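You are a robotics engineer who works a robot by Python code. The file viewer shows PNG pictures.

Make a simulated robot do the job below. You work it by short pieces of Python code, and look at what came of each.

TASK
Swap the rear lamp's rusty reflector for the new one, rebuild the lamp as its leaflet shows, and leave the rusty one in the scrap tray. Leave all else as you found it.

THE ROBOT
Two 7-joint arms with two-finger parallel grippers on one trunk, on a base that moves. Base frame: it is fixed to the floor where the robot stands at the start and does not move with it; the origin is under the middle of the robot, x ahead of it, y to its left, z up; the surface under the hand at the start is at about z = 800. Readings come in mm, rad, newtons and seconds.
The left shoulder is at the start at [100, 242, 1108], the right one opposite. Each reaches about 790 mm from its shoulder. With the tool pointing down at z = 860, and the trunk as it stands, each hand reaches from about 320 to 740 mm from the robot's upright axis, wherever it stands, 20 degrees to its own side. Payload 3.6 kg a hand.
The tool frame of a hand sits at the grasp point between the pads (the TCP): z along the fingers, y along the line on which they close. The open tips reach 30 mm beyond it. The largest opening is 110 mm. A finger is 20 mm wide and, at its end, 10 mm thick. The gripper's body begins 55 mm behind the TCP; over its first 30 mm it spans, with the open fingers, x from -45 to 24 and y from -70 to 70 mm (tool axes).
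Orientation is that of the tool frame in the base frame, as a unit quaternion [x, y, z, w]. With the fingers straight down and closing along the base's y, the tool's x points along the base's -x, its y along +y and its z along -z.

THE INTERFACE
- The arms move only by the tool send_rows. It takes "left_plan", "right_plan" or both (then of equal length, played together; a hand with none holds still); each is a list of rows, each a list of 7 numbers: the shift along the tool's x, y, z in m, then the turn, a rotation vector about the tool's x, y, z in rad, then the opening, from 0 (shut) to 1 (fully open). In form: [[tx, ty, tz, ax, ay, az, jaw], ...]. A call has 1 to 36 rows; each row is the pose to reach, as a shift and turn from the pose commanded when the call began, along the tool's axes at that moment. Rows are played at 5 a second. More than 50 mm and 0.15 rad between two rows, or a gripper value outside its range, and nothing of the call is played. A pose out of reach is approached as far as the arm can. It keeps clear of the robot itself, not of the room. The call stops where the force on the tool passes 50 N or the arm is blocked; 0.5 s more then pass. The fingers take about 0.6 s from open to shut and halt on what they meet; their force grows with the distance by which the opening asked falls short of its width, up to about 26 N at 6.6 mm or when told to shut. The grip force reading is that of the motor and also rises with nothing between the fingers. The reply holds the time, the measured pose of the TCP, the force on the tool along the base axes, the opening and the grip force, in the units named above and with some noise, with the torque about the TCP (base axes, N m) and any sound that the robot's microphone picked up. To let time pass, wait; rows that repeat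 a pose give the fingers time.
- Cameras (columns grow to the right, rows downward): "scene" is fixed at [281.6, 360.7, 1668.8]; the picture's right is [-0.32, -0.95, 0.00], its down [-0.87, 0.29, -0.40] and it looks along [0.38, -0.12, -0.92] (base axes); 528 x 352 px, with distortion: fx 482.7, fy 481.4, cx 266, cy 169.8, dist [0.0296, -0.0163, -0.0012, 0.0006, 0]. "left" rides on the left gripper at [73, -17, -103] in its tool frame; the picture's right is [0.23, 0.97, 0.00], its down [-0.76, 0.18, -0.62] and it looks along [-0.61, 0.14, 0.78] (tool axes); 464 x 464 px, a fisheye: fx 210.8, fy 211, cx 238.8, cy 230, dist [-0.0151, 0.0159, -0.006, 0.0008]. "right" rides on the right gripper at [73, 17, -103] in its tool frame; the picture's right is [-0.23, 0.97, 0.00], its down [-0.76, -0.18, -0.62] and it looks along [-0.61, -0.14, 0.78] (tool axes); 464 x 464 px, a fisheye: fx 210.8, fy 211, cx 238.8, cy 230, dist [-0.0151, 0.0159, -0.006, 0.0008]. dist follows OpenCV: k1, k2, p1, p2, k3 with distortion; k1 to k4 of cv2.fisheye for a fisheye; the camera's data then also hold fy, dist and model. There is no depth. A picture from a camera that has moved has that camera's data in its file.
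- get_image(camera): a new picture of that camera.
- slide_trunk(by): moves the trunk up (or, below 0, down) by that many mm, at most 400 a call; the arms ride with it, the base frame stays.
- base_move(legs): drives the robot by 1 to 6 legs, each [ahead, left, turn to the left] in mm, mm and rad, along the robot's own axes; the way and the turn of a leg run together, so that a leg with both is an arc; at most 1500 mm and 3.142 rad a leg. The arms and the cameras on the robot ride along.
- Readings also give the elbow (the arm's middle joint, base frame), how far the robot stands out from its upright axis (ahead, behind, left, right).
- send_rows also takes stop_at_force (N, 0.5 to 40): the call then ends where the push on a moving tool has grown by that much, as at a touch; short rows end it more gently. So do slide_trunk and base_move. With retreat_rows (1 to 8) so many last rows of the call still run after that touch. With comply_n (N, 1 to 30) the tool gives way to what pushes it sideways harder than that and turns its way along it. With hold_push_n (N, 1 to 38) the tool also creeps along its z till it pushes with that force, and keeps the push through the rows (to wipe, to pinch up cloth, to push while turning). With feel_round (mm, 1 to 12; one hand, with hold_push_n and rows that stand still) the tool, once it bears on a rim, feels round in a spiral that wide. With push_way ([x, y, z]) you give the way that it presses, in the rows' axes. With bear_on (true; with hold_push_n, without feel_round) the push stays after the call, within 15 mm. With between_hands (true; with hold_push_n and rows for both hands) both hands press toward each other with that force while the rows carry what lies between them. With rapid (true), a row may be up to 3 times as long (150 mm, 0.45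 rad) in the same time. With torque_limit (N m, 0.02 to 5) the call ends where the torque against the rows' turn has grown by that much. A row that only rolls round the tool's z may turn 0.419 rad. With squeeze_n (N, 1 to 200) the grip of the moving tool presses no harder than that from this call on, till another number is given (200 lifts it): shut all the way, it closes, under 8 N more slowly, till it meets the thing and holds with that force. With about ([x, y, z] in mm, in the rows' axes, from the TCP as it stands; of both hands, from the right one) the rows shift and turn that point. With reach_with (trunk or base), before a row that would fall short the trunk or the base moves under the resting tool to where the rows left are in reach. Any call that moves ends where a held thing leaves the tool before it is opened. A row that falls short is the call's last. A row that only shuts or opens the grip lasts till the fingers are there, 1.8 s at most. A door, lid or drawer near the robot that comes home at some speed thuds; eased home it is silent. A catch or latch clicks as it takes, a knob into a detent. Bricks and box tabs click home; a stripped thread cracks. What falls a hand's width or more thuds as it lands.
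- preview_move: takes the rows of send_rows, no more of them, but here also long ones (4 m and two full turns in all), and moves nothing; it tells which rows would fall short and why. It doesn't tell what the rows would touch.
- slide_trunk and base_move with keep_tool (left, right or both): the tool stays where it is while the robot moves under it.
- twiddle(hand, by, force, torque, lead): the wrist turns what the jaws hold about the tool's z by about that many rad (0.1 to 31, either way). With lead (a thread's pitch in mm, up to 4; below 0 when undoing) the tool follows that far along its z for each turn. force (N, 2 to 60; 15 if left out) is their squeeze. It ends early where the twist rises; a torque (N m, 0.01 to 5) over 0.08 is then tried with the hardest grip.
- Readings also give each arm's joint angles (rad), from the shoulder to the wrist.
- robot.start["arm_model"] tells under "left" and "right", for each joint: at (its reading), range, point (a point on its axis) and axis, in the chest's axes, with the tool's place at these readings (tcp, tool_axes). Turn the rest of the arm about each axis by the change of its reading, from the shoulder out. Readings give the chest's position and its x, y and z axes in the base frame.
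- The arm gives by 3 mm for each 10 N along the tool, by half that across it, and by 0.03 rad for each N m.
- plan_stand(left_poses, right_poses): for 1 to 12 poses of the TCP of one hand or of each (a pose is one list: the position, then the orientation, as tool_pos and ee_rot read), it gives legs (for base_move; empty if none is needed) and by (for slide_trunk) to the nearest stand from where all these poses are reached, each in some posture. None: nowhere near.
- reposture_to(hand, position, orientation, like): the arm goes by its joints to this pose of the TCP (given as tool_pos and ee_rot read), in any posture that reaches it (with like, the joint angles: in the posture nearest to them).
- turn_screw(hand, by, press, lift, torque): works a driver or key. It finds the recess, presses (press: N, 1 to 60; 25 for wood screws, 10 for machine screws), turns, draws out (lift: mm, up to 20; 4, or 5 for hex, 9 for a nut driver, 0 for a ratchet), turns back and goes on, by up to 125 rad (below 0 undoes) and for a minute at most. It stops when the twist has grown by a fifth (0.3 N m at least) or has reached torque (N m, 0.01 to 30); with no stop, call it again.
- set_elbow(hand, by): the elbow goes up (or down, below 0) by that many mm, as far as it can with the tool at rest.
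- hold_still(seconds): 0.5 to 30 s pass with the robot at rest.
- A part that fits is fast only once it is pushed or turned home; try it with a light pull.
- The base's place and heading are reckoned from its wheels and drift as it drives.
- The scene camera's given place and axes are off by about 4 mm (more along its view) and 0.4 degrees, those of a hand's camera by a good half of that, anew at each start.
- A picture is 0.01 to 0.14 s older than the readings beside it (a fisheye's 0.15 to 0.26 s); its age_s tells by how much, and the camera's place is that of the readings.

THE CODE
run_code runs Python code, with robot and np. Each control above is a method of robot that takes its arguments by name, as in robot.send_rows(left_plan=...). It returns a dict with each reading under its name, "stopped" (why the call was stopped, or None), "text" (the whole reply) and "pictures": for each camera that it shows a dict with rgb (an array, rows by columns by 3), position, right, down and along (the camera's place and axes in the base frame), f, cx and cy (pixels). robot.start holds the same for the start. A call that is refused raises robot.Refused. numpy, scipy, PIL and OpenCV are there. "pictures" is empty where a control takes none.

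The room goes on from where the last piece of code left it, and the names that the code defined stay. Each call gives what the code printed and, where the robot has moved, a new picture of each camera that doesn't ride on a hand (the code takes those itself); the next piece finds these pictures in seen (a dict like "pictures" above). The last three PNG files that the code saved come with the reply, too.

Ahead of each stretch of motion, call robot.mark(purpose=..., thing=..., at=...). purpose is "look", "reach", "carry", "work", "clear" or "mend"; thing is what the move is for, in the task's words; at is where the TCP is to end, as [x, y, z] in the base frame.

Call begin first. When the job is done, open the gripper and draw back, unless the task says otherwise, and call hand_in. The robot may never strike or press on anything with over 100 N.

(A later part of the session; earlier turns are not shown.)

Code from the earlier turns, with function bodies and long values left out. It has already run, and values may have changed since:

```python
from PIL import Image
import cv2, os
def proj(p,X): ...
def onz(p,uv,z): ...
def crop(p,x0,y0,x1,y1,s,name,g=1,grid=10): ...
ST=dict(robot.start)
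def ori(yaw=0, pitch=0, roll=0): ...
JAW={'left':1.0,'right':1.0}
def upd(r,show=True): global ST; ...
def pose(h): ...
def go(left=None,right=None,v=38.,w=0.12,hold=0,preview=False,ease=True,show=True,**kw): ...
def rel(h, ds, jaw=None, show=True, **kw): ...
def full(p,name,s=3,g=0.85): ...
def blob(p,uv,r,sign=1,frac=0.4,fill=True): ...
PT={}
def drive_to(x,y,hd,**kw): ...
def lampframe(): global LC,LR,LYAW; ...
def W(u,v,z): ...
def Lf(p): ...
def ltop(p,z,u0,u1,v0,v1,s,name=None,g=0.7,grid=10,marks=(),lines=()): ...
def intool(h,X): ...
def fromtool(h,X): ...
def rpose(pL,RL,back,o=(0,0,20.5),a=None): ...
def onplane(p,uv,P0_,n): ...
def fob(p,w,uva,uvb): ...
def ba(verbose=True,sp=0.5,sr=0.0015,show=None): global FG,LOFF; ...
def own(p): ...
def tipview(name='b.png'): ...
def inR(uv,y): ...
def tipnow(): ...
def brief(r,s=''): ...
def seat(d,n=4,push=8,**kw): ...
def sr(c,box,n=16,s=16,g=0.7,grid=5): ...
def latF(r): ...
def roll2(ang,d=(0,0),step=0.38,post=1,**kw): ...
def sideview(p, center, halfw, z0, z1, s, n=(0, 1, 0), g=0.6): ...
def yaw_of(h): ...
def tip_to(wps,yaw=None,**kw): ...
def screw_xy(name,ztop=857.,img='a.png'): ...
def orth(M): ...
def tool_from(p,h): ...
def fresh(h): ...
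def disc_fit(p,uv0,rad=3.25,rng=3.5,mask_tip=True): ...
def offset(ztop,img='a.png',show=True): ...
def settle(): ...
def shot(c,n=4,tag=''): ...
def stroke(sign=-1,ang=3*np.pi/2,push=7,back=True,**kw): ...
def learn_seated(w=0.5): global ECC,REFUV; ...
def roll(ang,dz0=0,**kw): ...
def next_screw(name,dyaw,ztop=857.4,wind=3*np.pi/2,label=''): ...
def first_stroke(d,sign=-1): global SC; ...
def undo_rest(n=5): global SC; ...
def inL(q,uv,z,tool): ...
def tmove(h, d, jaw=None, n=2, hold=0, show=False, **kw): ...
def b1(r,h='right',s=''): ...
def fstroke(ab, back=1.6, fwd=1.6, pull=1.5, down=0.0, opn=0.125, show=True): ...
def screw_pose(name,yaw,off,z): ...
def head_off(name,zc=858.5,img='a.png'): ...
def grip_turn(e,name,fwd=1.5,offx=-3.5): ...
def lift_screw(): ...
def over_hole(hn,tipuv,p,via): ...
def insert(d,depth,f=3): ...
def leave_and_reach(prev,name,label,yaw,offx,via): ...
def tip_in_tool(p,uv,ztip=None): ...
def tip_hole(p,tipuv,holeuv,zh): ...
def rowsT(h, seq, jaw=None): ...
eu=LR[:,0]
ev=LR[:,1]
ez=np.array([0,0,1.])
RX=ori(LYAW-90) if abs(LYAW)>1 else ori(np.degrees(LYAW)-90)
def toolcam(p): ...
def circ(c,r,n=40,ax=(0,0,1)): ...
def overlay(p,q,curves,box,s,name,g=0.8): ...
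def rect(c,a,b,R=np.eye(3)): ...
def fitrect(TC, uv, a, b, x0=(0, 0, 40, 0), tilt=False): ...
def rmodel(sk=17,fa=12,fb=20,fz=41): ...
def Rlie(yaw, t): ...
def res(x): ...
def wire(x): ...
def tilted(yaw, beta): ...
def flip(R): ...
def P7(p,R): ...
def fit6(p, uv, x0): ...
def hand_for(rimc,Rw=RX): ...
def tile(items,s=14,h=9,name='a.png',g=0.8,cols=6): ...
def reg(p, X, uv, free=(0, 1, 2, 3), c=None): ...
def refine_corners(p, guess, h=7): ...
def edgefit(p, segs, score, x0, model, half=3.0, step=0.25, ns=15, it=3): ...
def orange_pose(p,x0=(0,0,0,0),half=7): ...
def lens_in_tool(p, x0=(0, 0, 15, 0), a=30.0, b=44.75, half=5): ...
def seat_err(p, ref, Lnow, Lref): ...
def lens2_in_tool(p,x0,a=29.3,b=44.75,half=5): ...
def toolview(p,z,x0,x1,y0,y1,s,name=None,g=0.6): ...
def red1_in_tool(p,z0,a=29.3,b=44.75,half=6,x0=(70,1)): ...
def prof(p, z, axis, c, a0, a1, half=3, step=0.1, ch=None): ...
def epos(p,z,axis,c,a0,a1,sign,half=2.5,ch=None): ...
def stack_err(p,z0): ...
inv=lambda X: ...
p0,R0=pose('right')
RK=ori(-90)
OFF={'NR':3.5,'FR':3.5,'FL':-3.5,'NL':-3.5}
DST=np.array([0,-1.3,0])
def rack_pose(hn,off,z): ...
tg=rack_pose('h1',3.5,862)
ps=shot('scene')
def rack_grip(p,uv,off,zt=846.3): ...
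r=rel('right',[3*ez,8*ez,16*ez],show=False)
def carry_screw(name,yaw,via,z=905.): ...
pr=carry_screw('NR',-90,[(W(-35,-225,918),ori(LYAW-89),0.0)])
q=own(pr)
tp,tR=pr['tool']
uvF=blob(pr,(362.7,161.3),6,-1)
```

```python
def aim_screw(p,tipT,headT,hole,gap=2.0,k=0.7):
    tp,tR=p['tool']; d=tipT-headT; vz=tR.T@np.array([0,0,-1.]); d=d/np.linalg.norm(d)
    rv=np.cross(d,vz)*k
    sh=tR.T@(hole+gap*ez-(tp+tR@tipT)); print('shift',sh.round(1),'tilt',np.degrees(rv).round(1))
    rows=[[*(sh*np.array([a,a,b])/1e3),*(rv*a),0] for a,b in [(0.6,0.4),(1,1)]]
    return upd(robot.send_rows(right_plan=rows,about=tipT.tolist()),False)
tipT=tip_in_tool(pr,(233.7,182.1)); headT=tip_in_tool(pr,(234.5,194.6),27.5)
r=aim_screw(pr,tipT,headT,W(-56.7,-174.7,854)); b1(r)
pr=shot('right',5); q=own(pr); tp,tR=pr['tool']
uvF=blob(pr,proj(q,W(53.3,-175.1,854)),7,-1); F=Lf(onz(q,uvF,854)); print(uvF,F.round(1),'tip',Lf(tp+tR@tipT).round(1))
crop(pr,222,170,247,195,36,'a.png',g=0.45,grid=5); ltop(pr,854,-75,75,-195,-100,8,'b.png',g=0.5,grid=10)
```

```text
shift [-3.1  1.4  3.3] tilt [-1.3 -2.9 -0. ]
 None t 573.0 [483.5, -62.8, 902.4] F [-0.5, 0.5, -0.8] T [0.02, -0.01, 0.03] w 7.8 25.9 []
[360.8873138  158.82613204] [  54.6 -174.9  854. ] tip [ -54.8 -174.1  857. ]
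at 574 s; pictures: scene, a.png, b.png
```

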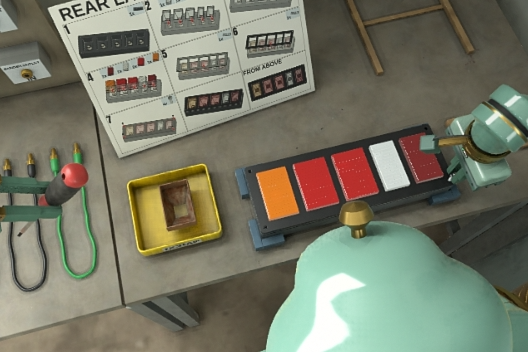

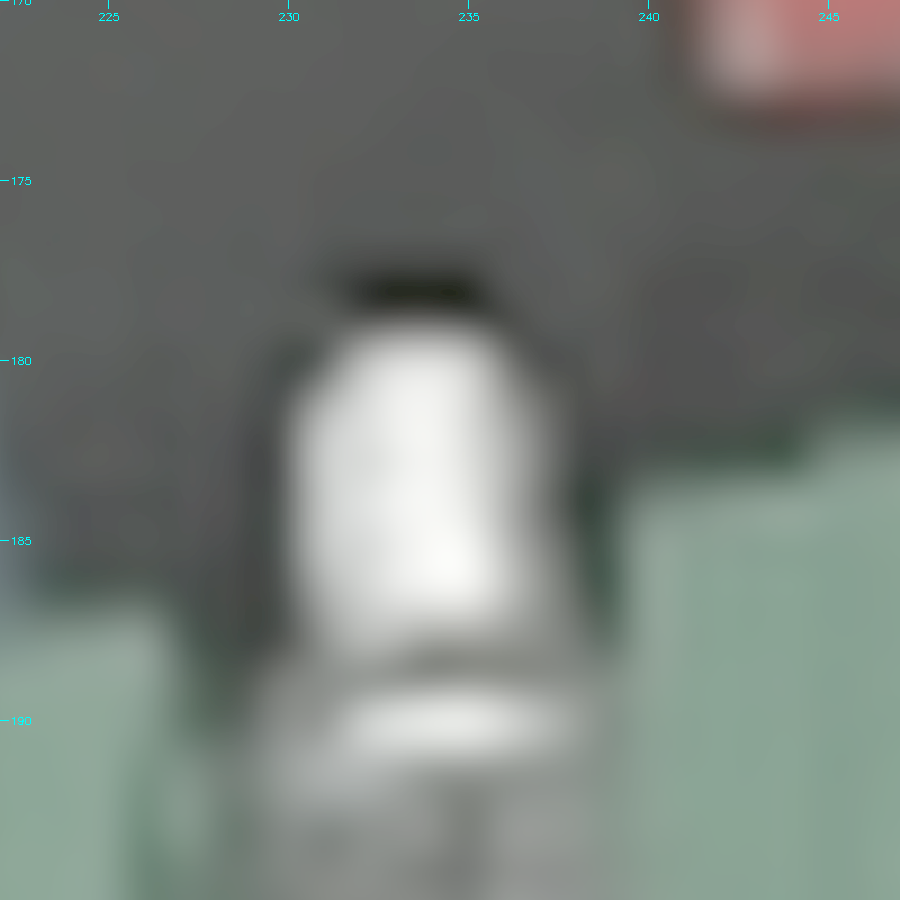

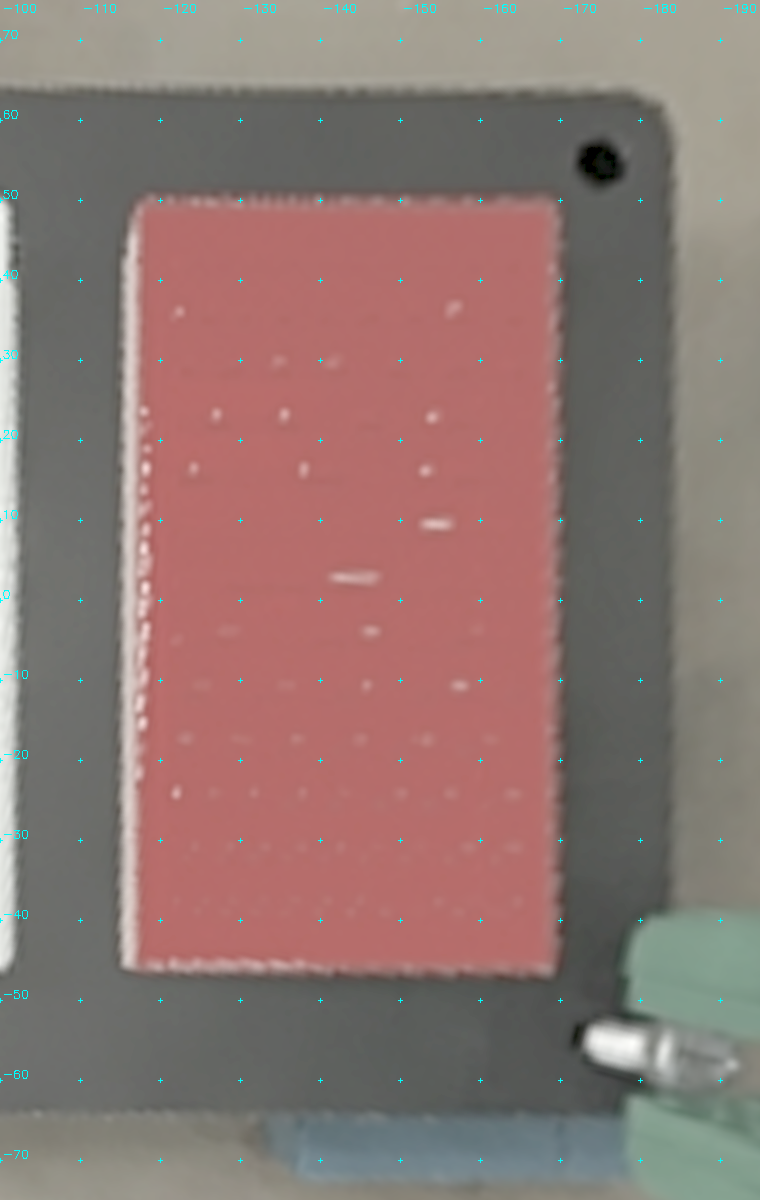

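```python
d=-0.4*eu-0.3*ev
r=rel('right',[d-z*ez for z in (1.5,3.5,6,9,12,14.5,16.5,18.5,20)],show=False,stop_at_force=3.0); b1(r)
pr=shot('right',5); tp,tR=pr['tool']; print('tip',Lf(tp+tR@tipT).round(1),ST['right_mean force']); crop(pr,212,160,262,215,18,'a.png',g=0.5,grid=5)
```

```text
stopped in row 9 (right hand): the force on the tool changed by as much as was asked; the commanded pose now lies on the row's line, as far along as the tool got t 575.9 [481.7, -62.6, 886.4] F [-2.1, -0.2, 2.6] T [-0.03, -0.01, 0.03] w 7.8 26.4 ["stopped in row 9 (right hand): the force on the tool changed by as much as was asked; the commanded pose now lies on the row's line, as far along as the tool got"]
tip [ -56.3 -174.   839.6] [-1.45, -0.29, 1.34]
at 576 s; pictures: scene, a.png
```

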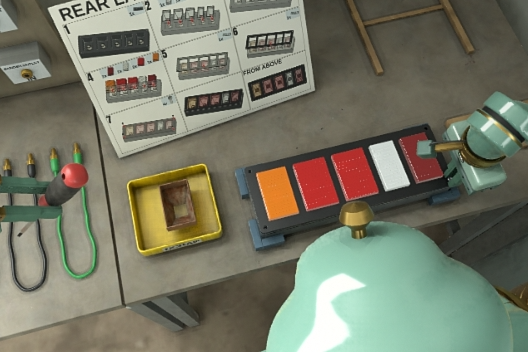

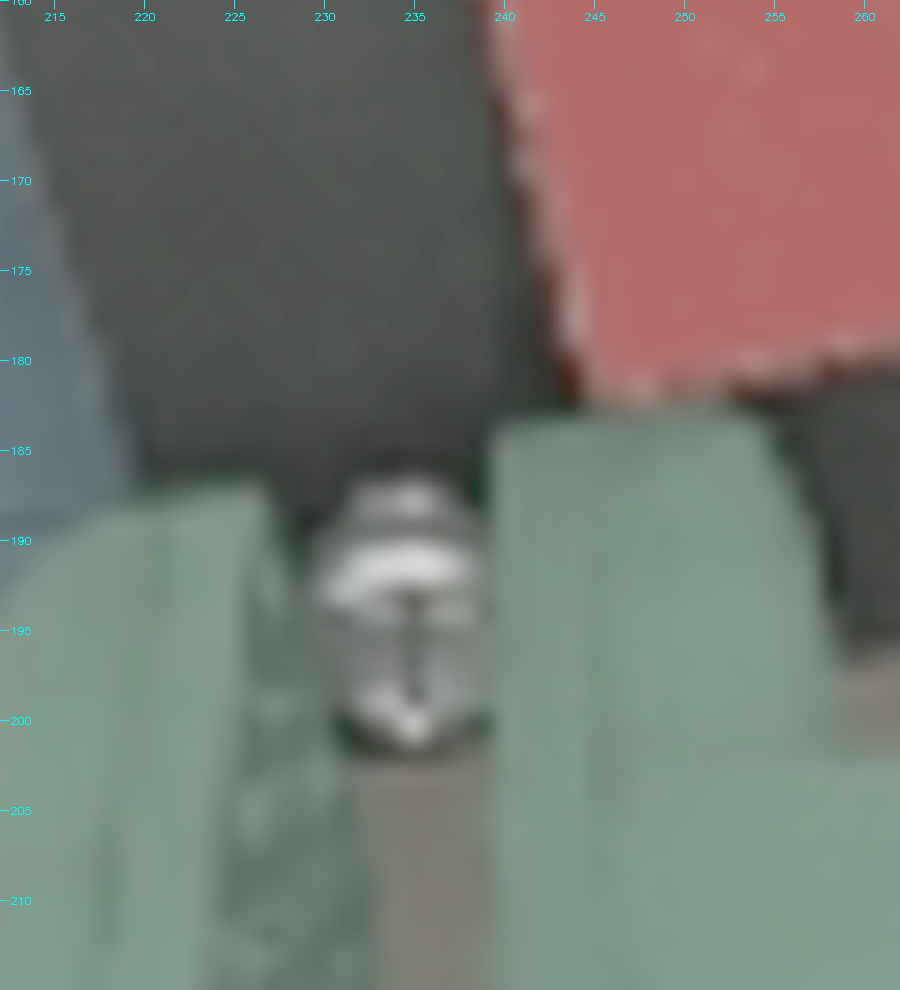

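```python
robot.mark(purpose='work',thing='screw for the near right corner',at=ST['right_tool_pos'])
headT=tip_in_tool(pr,(234.7,196),26.5); print(headT)
def start_screw(headT,deg,press=0.7,lat=np.zeros(3)):
    n=int(np.ceil(np.radians(abs(deg))/0.145))
    seq=[(lat-press*ez*min(1,(i+1)/2),-deg*(i+1)/n) for i in range(n)]; seq+=[seq[-1]]*2
    r=upd(robot.send_rows(right_plan=rowsT('right',seq),about=headT.tolist()),False); b1(r); print(r.get('right_mean force')); return r
r=start_screw(headT,80,0.7,-0.3*eu)
z0=r['right_tool_pos'][2]
r=rel('right',[1.0*ez,2.0*ez,2.0*ez,2.0*ez],show=False); b1(r); print(r.get('right_mean force'))
pr=shot('right',5); crop(pr,212,160,262,215,18,'a.png',g=0.5,grid=5)
```

```text
[ 3.38135512 -0.18610707 26.5       ]
 None t 578.8 [480.0, -59.7, 886.1] F [0.0, 2.2, 1.4] T [0.01, 0.0, 0.04] w 7.8 26.0 []
[-0.7, 1.74, 1.36]
 None t 579.7 [480.1, -60.1, 886.1] F [0.0, 2.3, -4.7] T [0.07, 0.01, 0.0] w 7.8 26.3 []
[0.55, 2.18, -4.24]
at 580 s; pictures: scene, a.png
```

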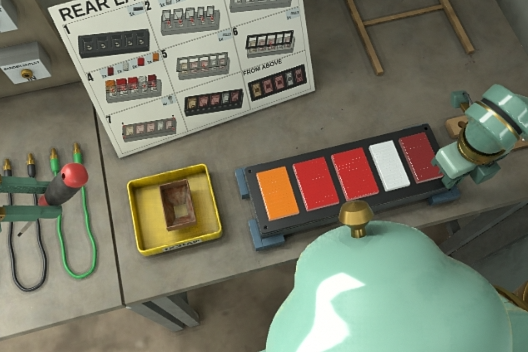

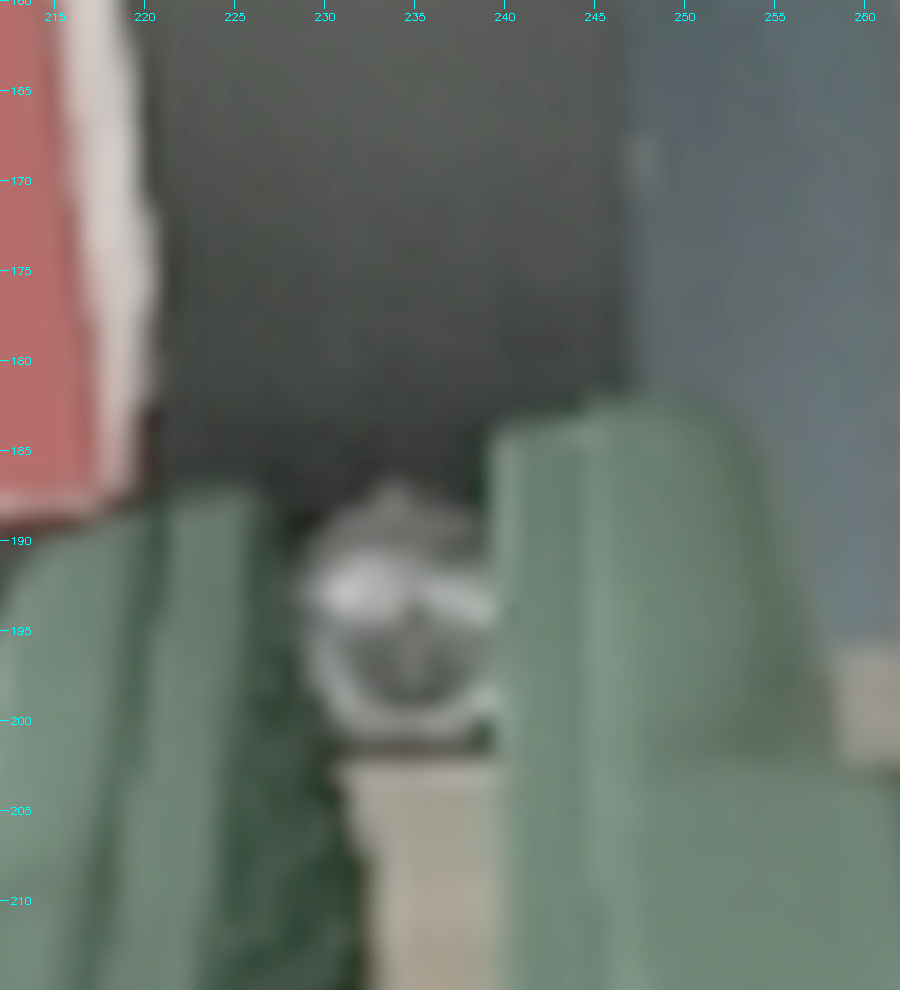

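```python
NAME={'NR':'screw for the near right corner','FR':'screw for the far right corner','FL':'screw for the far left corner','NL':'screw for the near left corner'}
def to_rack(prev,name,hn,via,relief=1.2):
    p0,R0=pose('right'); robot.mark(purpose='clear',thing=NAME[prev],at=(p0+25*ez).round(1).tolist())
    rows=rowsT('right',[(-relief*ez,0),(-relief*ez,0)]); rows[0][6]=0; rows[1][6]=0.13
    upd(robot.send_rows(right_plan=rows),False); JAW['right']=0.13
    tg=rack_pose(hn,OFF[name],862)
    robot.mark(purpose='reach',thing=NAME[name],at=rack_pose(hn,OFF[name],846.5).round(1).tolist())
    r=go(right=[(p0+22*ez,R0,0.13,20)]+via+[(tg+20*ez,RK,0.16),(tg,RK,0.16)],v=38,show=False); b1(r); print(r['right_elbow'],r['right_joint angles'])
    p=shot('right',5); uv=blob(p,proj(own(p),np.r_[PT[hn][:2],819.]+DST),8.5,frac=0.3)
    o=crop(p,212,160,262,215,18,None,g=0.7,grid=5); cv2.circle(o,(int((uv[0]-212)*18),int((uv[1]-160)*18)),95,(255,0,255),1); Image.fromarray(o).save('a.png'); print(uv)
    return p,uv
pr,uv=to_rack('NR','FL','h3',[(W(-25,-270,915),ori(-125),0.16)])
```

```text
None t 584.5 [527.0, -256.6, 860.9] F [0.0, 0.4, 0.8] T [-0.04, 0.0, -0.02] w 16.9 0.1 []
[244.6, -277.4, 1102.3] [1.522, 1.609, -1.471, 1.782, -2.098, 1.679, -1.909]
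[234.34075621 191.989684  ]
at 585 s; pictures: scene, a.png
```

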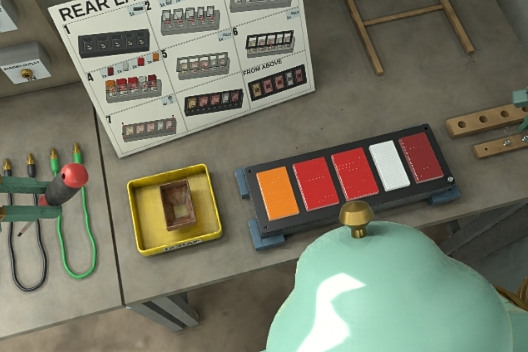

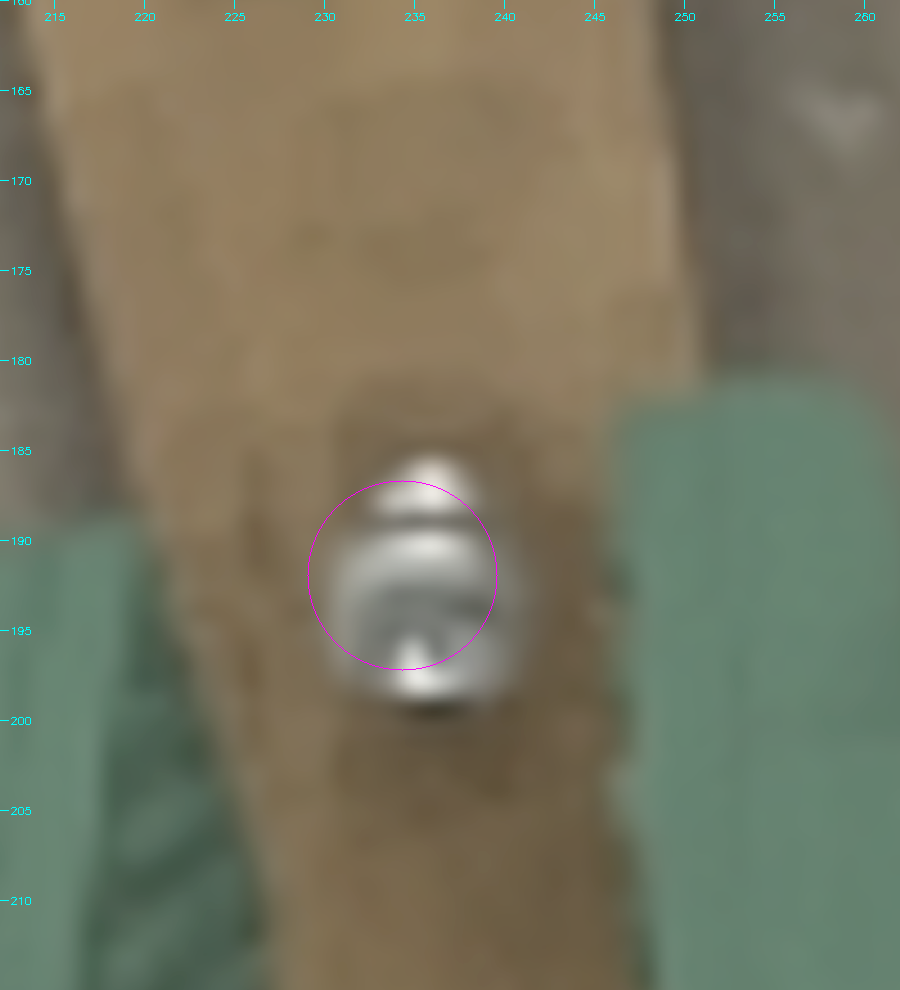

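```python
r=rack_grip(pr,(235.7,194.0),-3.5,zt=846.0)
robot.mark(purpose='carry',thing=NAME['FL'],at=screw_pose('FL',-90,-3.5,886)[0].round(1).tolist())
r=rel('right',[3*ez,8*ez,16*ez],show=False); b1(r)
pr=carry_screw('FL',-90,[(W(10,-270,930),ori(LYAW-88),0.0),(W(50,130,934),RX,0.0)],z=916.)
```

```text
head in tool [-4.3 -1.6 43.6] dz 16.6
 None t 586.5 [525.2, -257.1, 844.7] F [-0.7, -0.2, -0.2] T [-0.02, 0.02, -0.01] w 7.8 26.0 []
 None t 587.5 [524.2, -258.5, 860.7] F [0.9, -0.4, 0.3] T [0.02, 0.0, 0.01] w 7.8 25.5 []
 None t 592.0 [615.5, 283.2, 913.5] F [-0.7, -0.2, 0.7] T [0.0, 0.0, 0.01] w 7.8 25.9 []
[537.0, 4.2, 1071.0] [1.667, 0.178, -1.417, 1.595, -2.426, 2.115, -0.836]
at 592 s; pictures: scene, a.png, r.png
```

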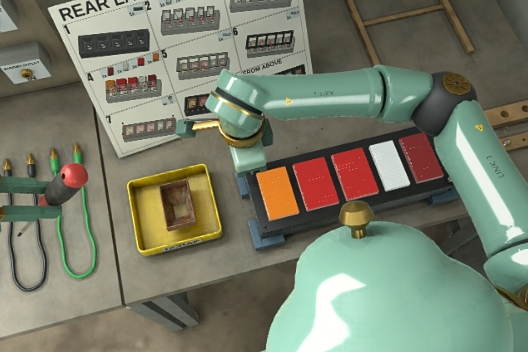

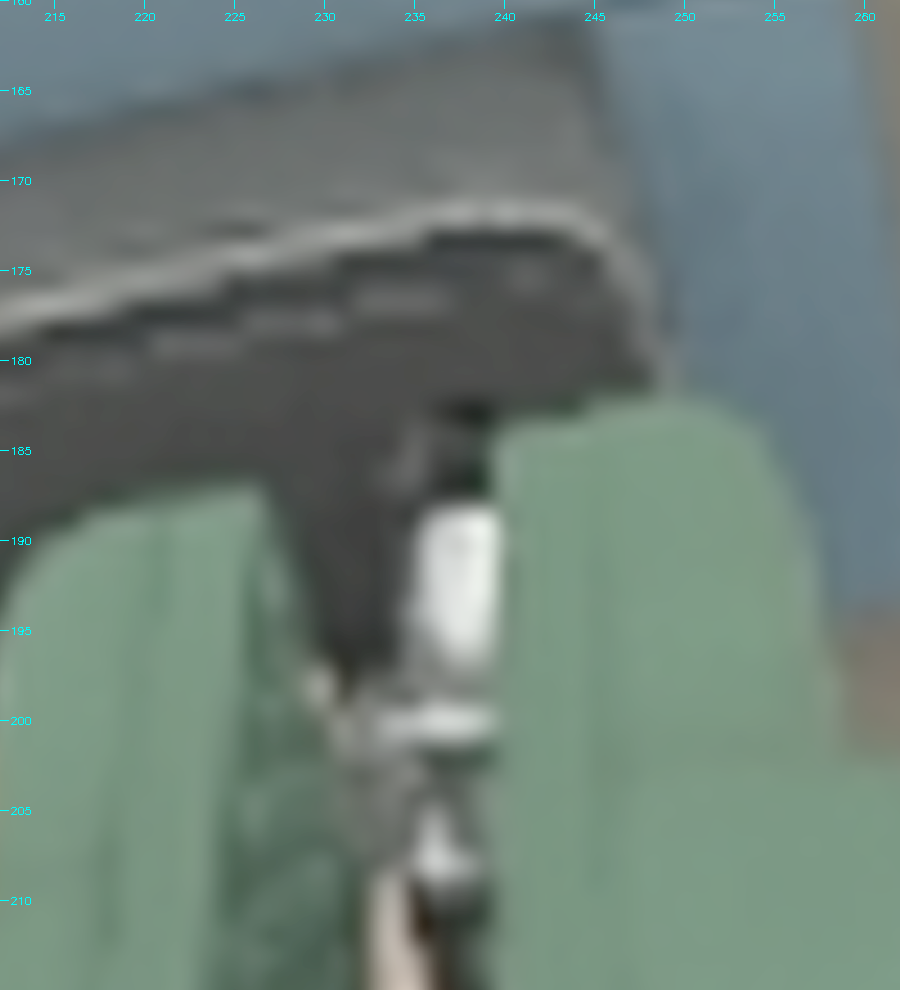

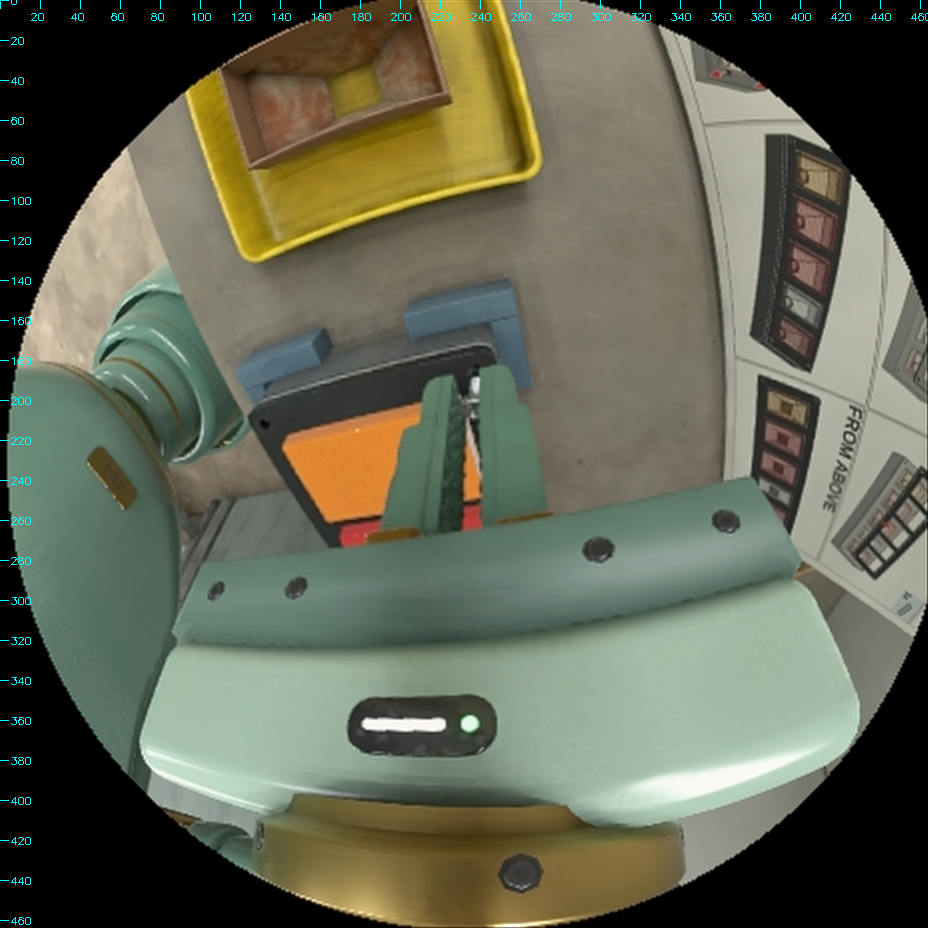

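```python
q=own(pr); tp,tR=pr['tool']
uvN=blob(pr,(132.7,212),5.5,-1); print(uvN)
for z in (852.5,854): print(z,Lf(onz(q,uvN,z)).round(1),Lf(onz(q,(238.3,185.7),z)).round(1))
tipT=tip_in_tool(pr,(238.1,190.9),44.5); headT=tip_in_tool(pr,(236.6,204.6),26.5); print(tipT.round(1),headT.round(1),Lf(tp+tR@tipT).round(1))
ltop(pr,853.5,-75,75,110,200,8,'b.png',g=0.5,grid=10); crop(pr,225,175,250,212,28,'a.png',g=0.5,grid=5)
```

```text
[132.27536606 211.90794574]
852.5 [-54.7 170.4 852.5] [ 56.  170.1 852.5]
854 [-53.5 171.2 854. ] [ 56.2 170.8 854. ]
[-2.5  0.8 44.5] [-3.8 -0.6 26.5] [ 56.7 173.7 868.9]
at 592 s; pictures: b.png, a.png
```

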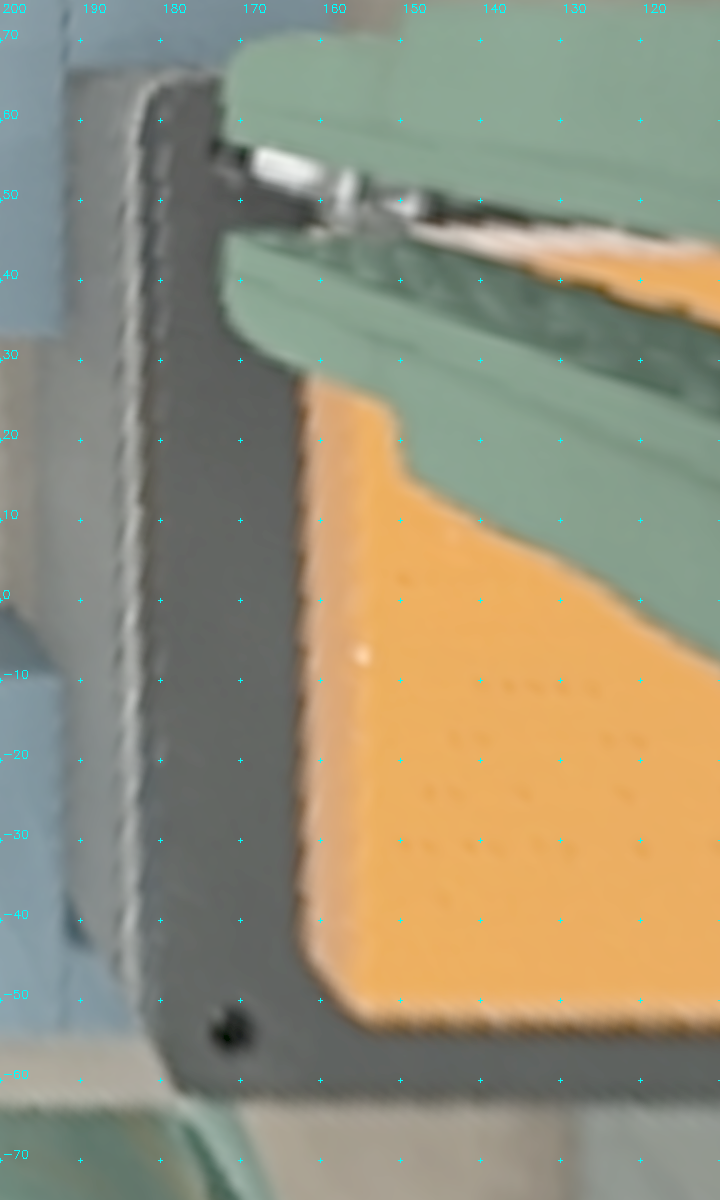

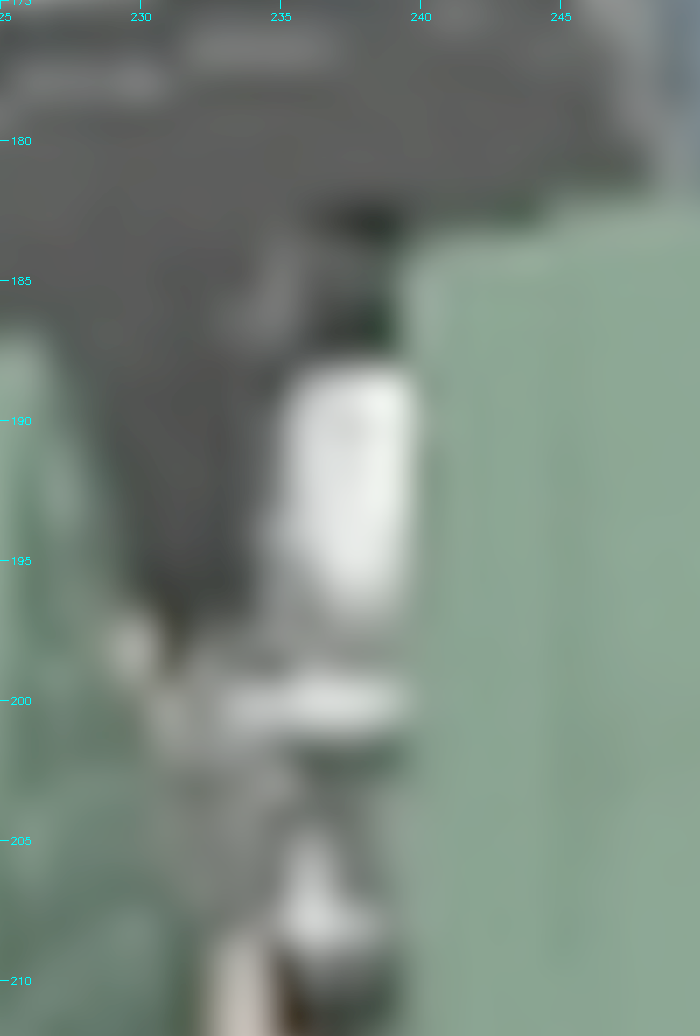

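```python
headT[1]=-0.2
r=aim_screw(pr,tipT,headT,W(55.9,170.7,853.7),gap=2.5,k=0.55); b1(r)
pr=shot('right',5); q=own(pr); tp,tR=pr['tool']
uvN=blob(pr,proj(q,W(-53.8,171,853.7)),6.5,-1); N=Lf(onz(q,uvN,853.7)); tipL=Lf(tp+tR@tipT); print(uvN,N.round(1),'tip',tipL.round(1))
crop(pr,225,175,250,212,28,'a.png',g=0.5,grid=5); ltop(pr,853.7,-75,75,110,200,8,'b.png',g=0.5,grid=10)
```

```text
shift [-2.9 -0.8 12.7] tilt [ 1.8 -2.1 -0. ]
 None t 593.2 [617.3, 282.5, 901.8] F [-0.9, 0.2, -0.4] T [0.03, 0.01, 0.01] w 7.8 26.3 []
[128.18222153 214.19152099] [-55.1 169.6 853.7] tip [ 54.9 169.3 857.4]
at 594 s; pictures: scene, a.png, b.png
```

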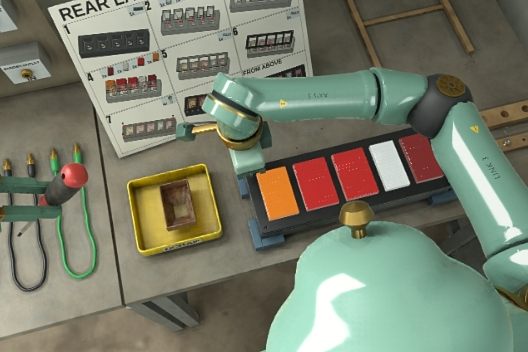

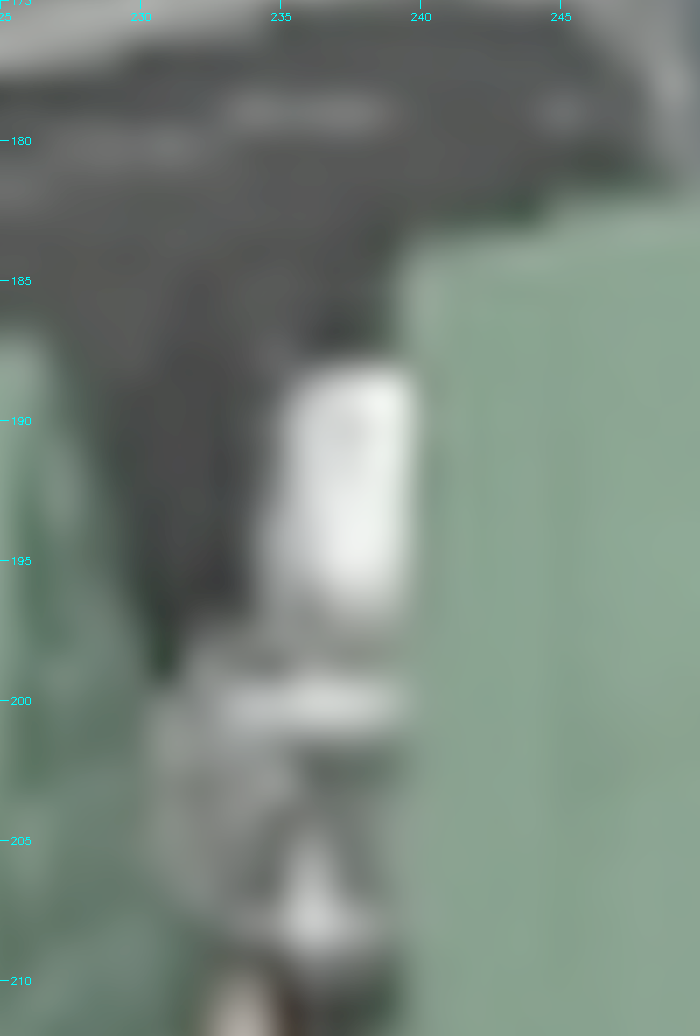

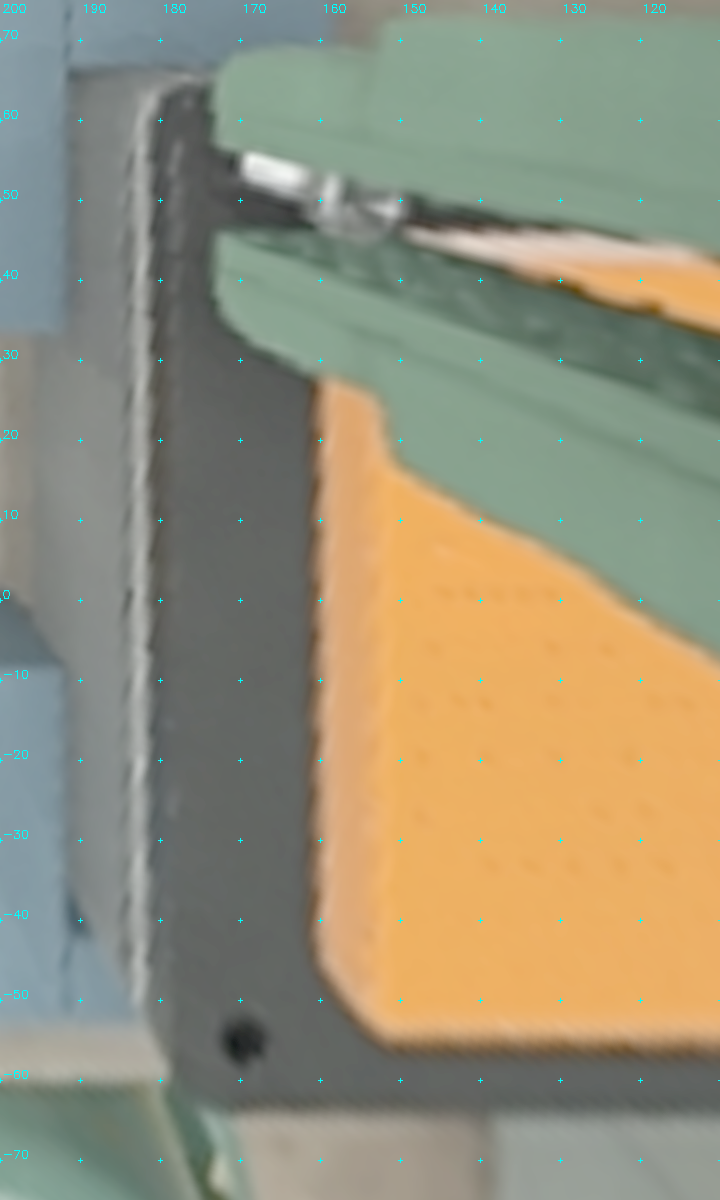

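```python
def put_screw(name,d,tipT,deg):
    r=rel('right',[d-z*ez for z in (1.5,3.5,6,9,12,14.5,16.5,18.5,20.5)],show=False,stop_at_force=3.0); print(r['stopped'] and r['stopped'][:18],r['right_tool_pos'])
    p=shot('right',5); tp,tR=p['tool']; t=Lf(tp+tR@tipT); F=np.array(ST['right_mean force']); print('tip',t.round(1),F); crop(p,212,160,262,215,18,'a.png',g=0.5,grid=5)
    return p,t,F
pr,t,F=put_screw('FL',-0.3*eu,tipT,80)
```

```text
stopped in row 9 ( [616.5, 280.9, 883.4]
tip [ 54.5 169.5 839.1] [ 0.56 -1.61  1.91]
at 597 s; pictures: scene, a.png
```

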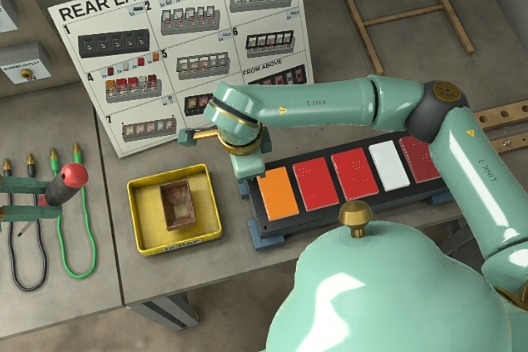

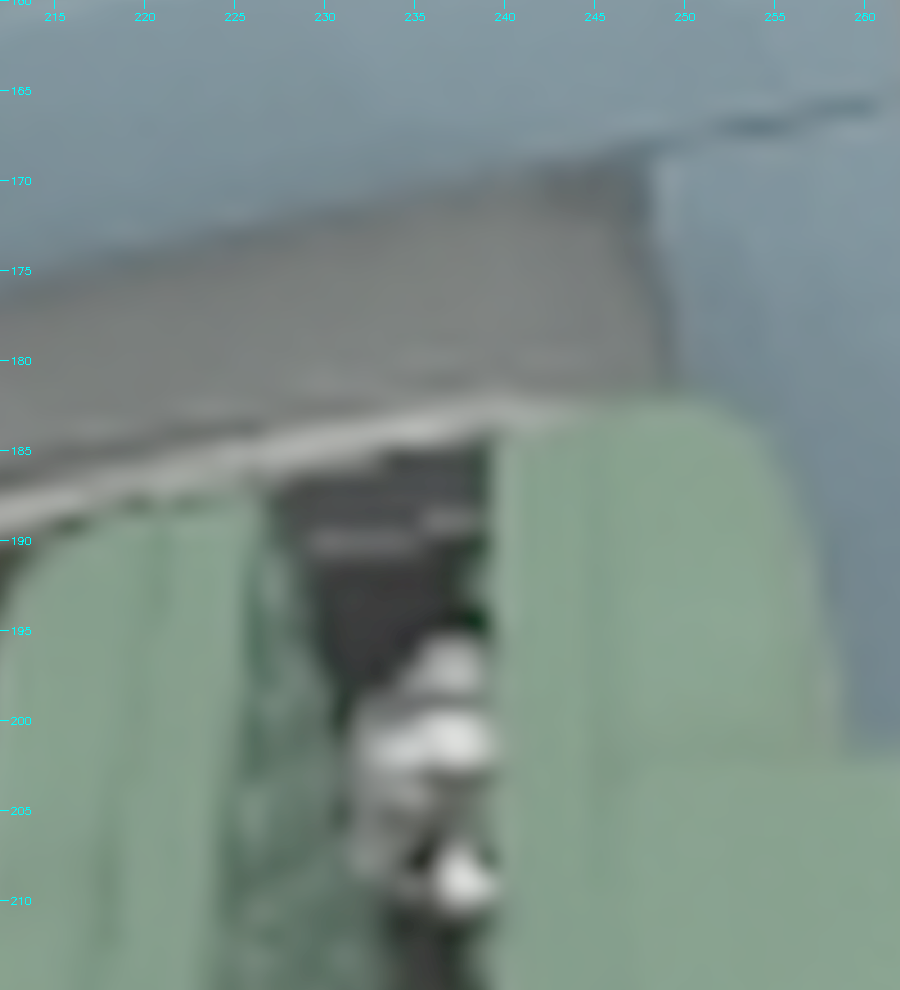

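```python
def start_and_check(name,headT,deg,F):
    robot.mark(purpose='work',thing=NAME[name],at=ST['right_tool_pos'])
    r=start_screw(headT,deg,0.4,np.array([F[0],F[1],0])*0.15)
    fz=r['right_mean force'][2]; up=float(np.clip((fz+3.0)/2.9,1,2.6))
    r=rel('right',[up/2*ez,up*ez,up*ez,up*ez],show=False); b1(r); print(r.get('right_mean force'))
    return r['right_mean force'][2]
fz=start_and_check('FL',tip_in_tool(pr,(237,205.5),26),80,F)
pr=shot('right',5); crop(pr,212,160,262,215,18,'a.png',g=0.5,grid=5)
```

```text
None t 599.0 [620.0, 276.4, 883.5] F [0.7, 4.1, 4.7] T [0.0, -0.03, 0.05] w 7.8 26.0 []
[0.71, 3.36, 2.89]
 None t 599.9 [620.0, 276.4, 883.6] F [-1.0, 3.3, -1.1] T [0.04, -0.01, 0.04] w 7.8 26.1 []
[-0.3, 3.0, -0.61]
at 600 s; pictures: scene, a.png
```

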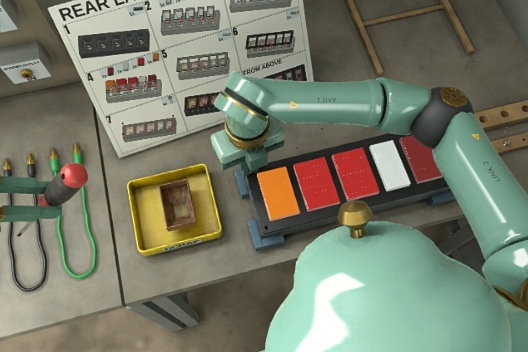

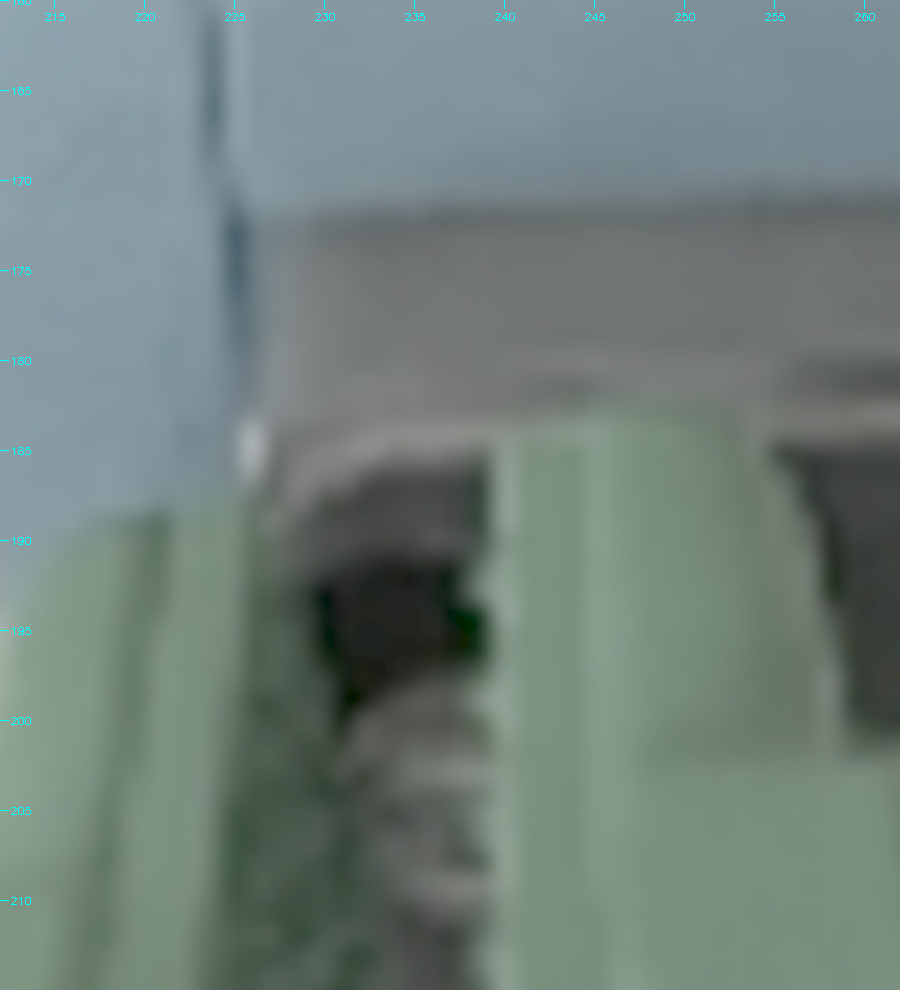

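```python
r=rel('right',[1.1*ez,1.1*ez,1.1*ez,1.1*ez],show=False); b1(r); print(r.get('right_mean force'))
```

```text
None t 601.3 [620.1, 276.4, 883.6] F [0.1, 3.8, -4.4] T [0.05, -0.04, 0.02] w 7.8 25.6 []
[-0.42, 3.35, -4.73]
at 601 s; pictures: scene
```

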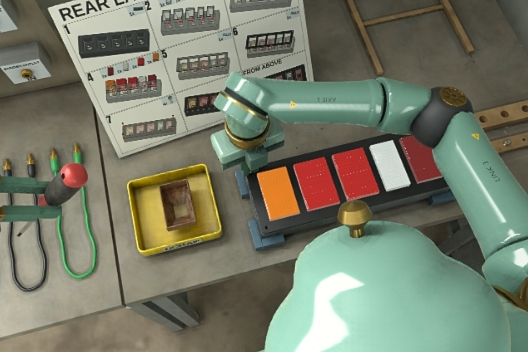

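```python
pr,uv=to_rack('FL','FR','h2',[(W(52,130,925),ori(-160),0.16),(W(10,-270,920),ori(-95),0.16)],relief=1.0)
```

```text
None t 606.2 [531.0, -223.9, 864.2] F [-0.5, 0.4, 0.3] T [0.02, 0.02, -0.02] w 17.9 0.1 []
[247.6, -278.4, 1101.3] [1.655, 1.59, -1.587, 1.883, -2.145, 1.707, -1.798]
[231.06842448 181.09973106]
at 607 s; pictures: scene, a.png
```

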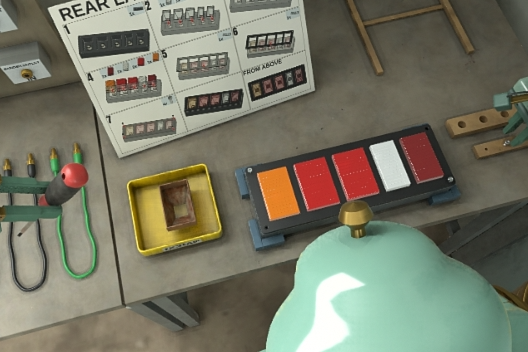

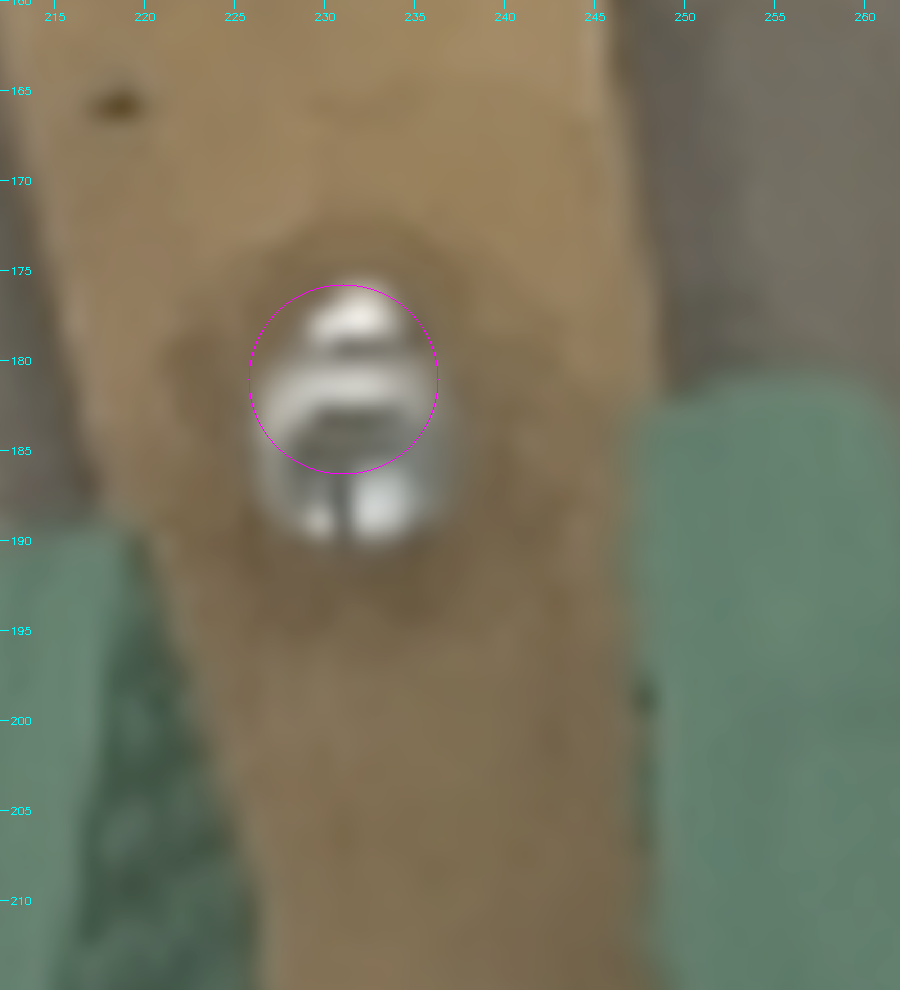

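```python
r=rack_grip(pr,(231.4,184.8),3.5,zt=846.6)
robot.mark(purpose='carry',thing=NAME['FR'],at=screw_pose('FR',-25,3.5,886)[0].round(1).tolist())
r=rel('right',[3*ez,8*ez,16*ez],show=False); b1(r)
pr=carry_screw('FR',-25,[(W(35,-235,925),ori(LYAW-45),0.0)],z=916.)
```

```text
head in tool [ 4.  -3.  44.5] dz 16.9
 None t 608.1 [529.0, -224.2, 847.9] F [-0.3, 0.6, 0.1] T [-0.01, 0.0, -0.02] w 7.8 26.0 []
 None t 609.3 [527.3, -224.6, 862.4] F [-0.6, -0.1, -0.3] T [-0.02, 0.01, -0.01] w 7.8 26.0 []
 None t 612.0 [596.3, -65.1, 914.4] F [0.6, -0.6, 0.5] T [-0.01, 0.04, -0.02] w 7.6 25.7 []
[369.2, -244.4, 1103.8] [1.787, 1.197, -1.552, 1.974, -2.201, 1.922, -2.492]
at 612 s; pictures: scene, a.png, r.png
```

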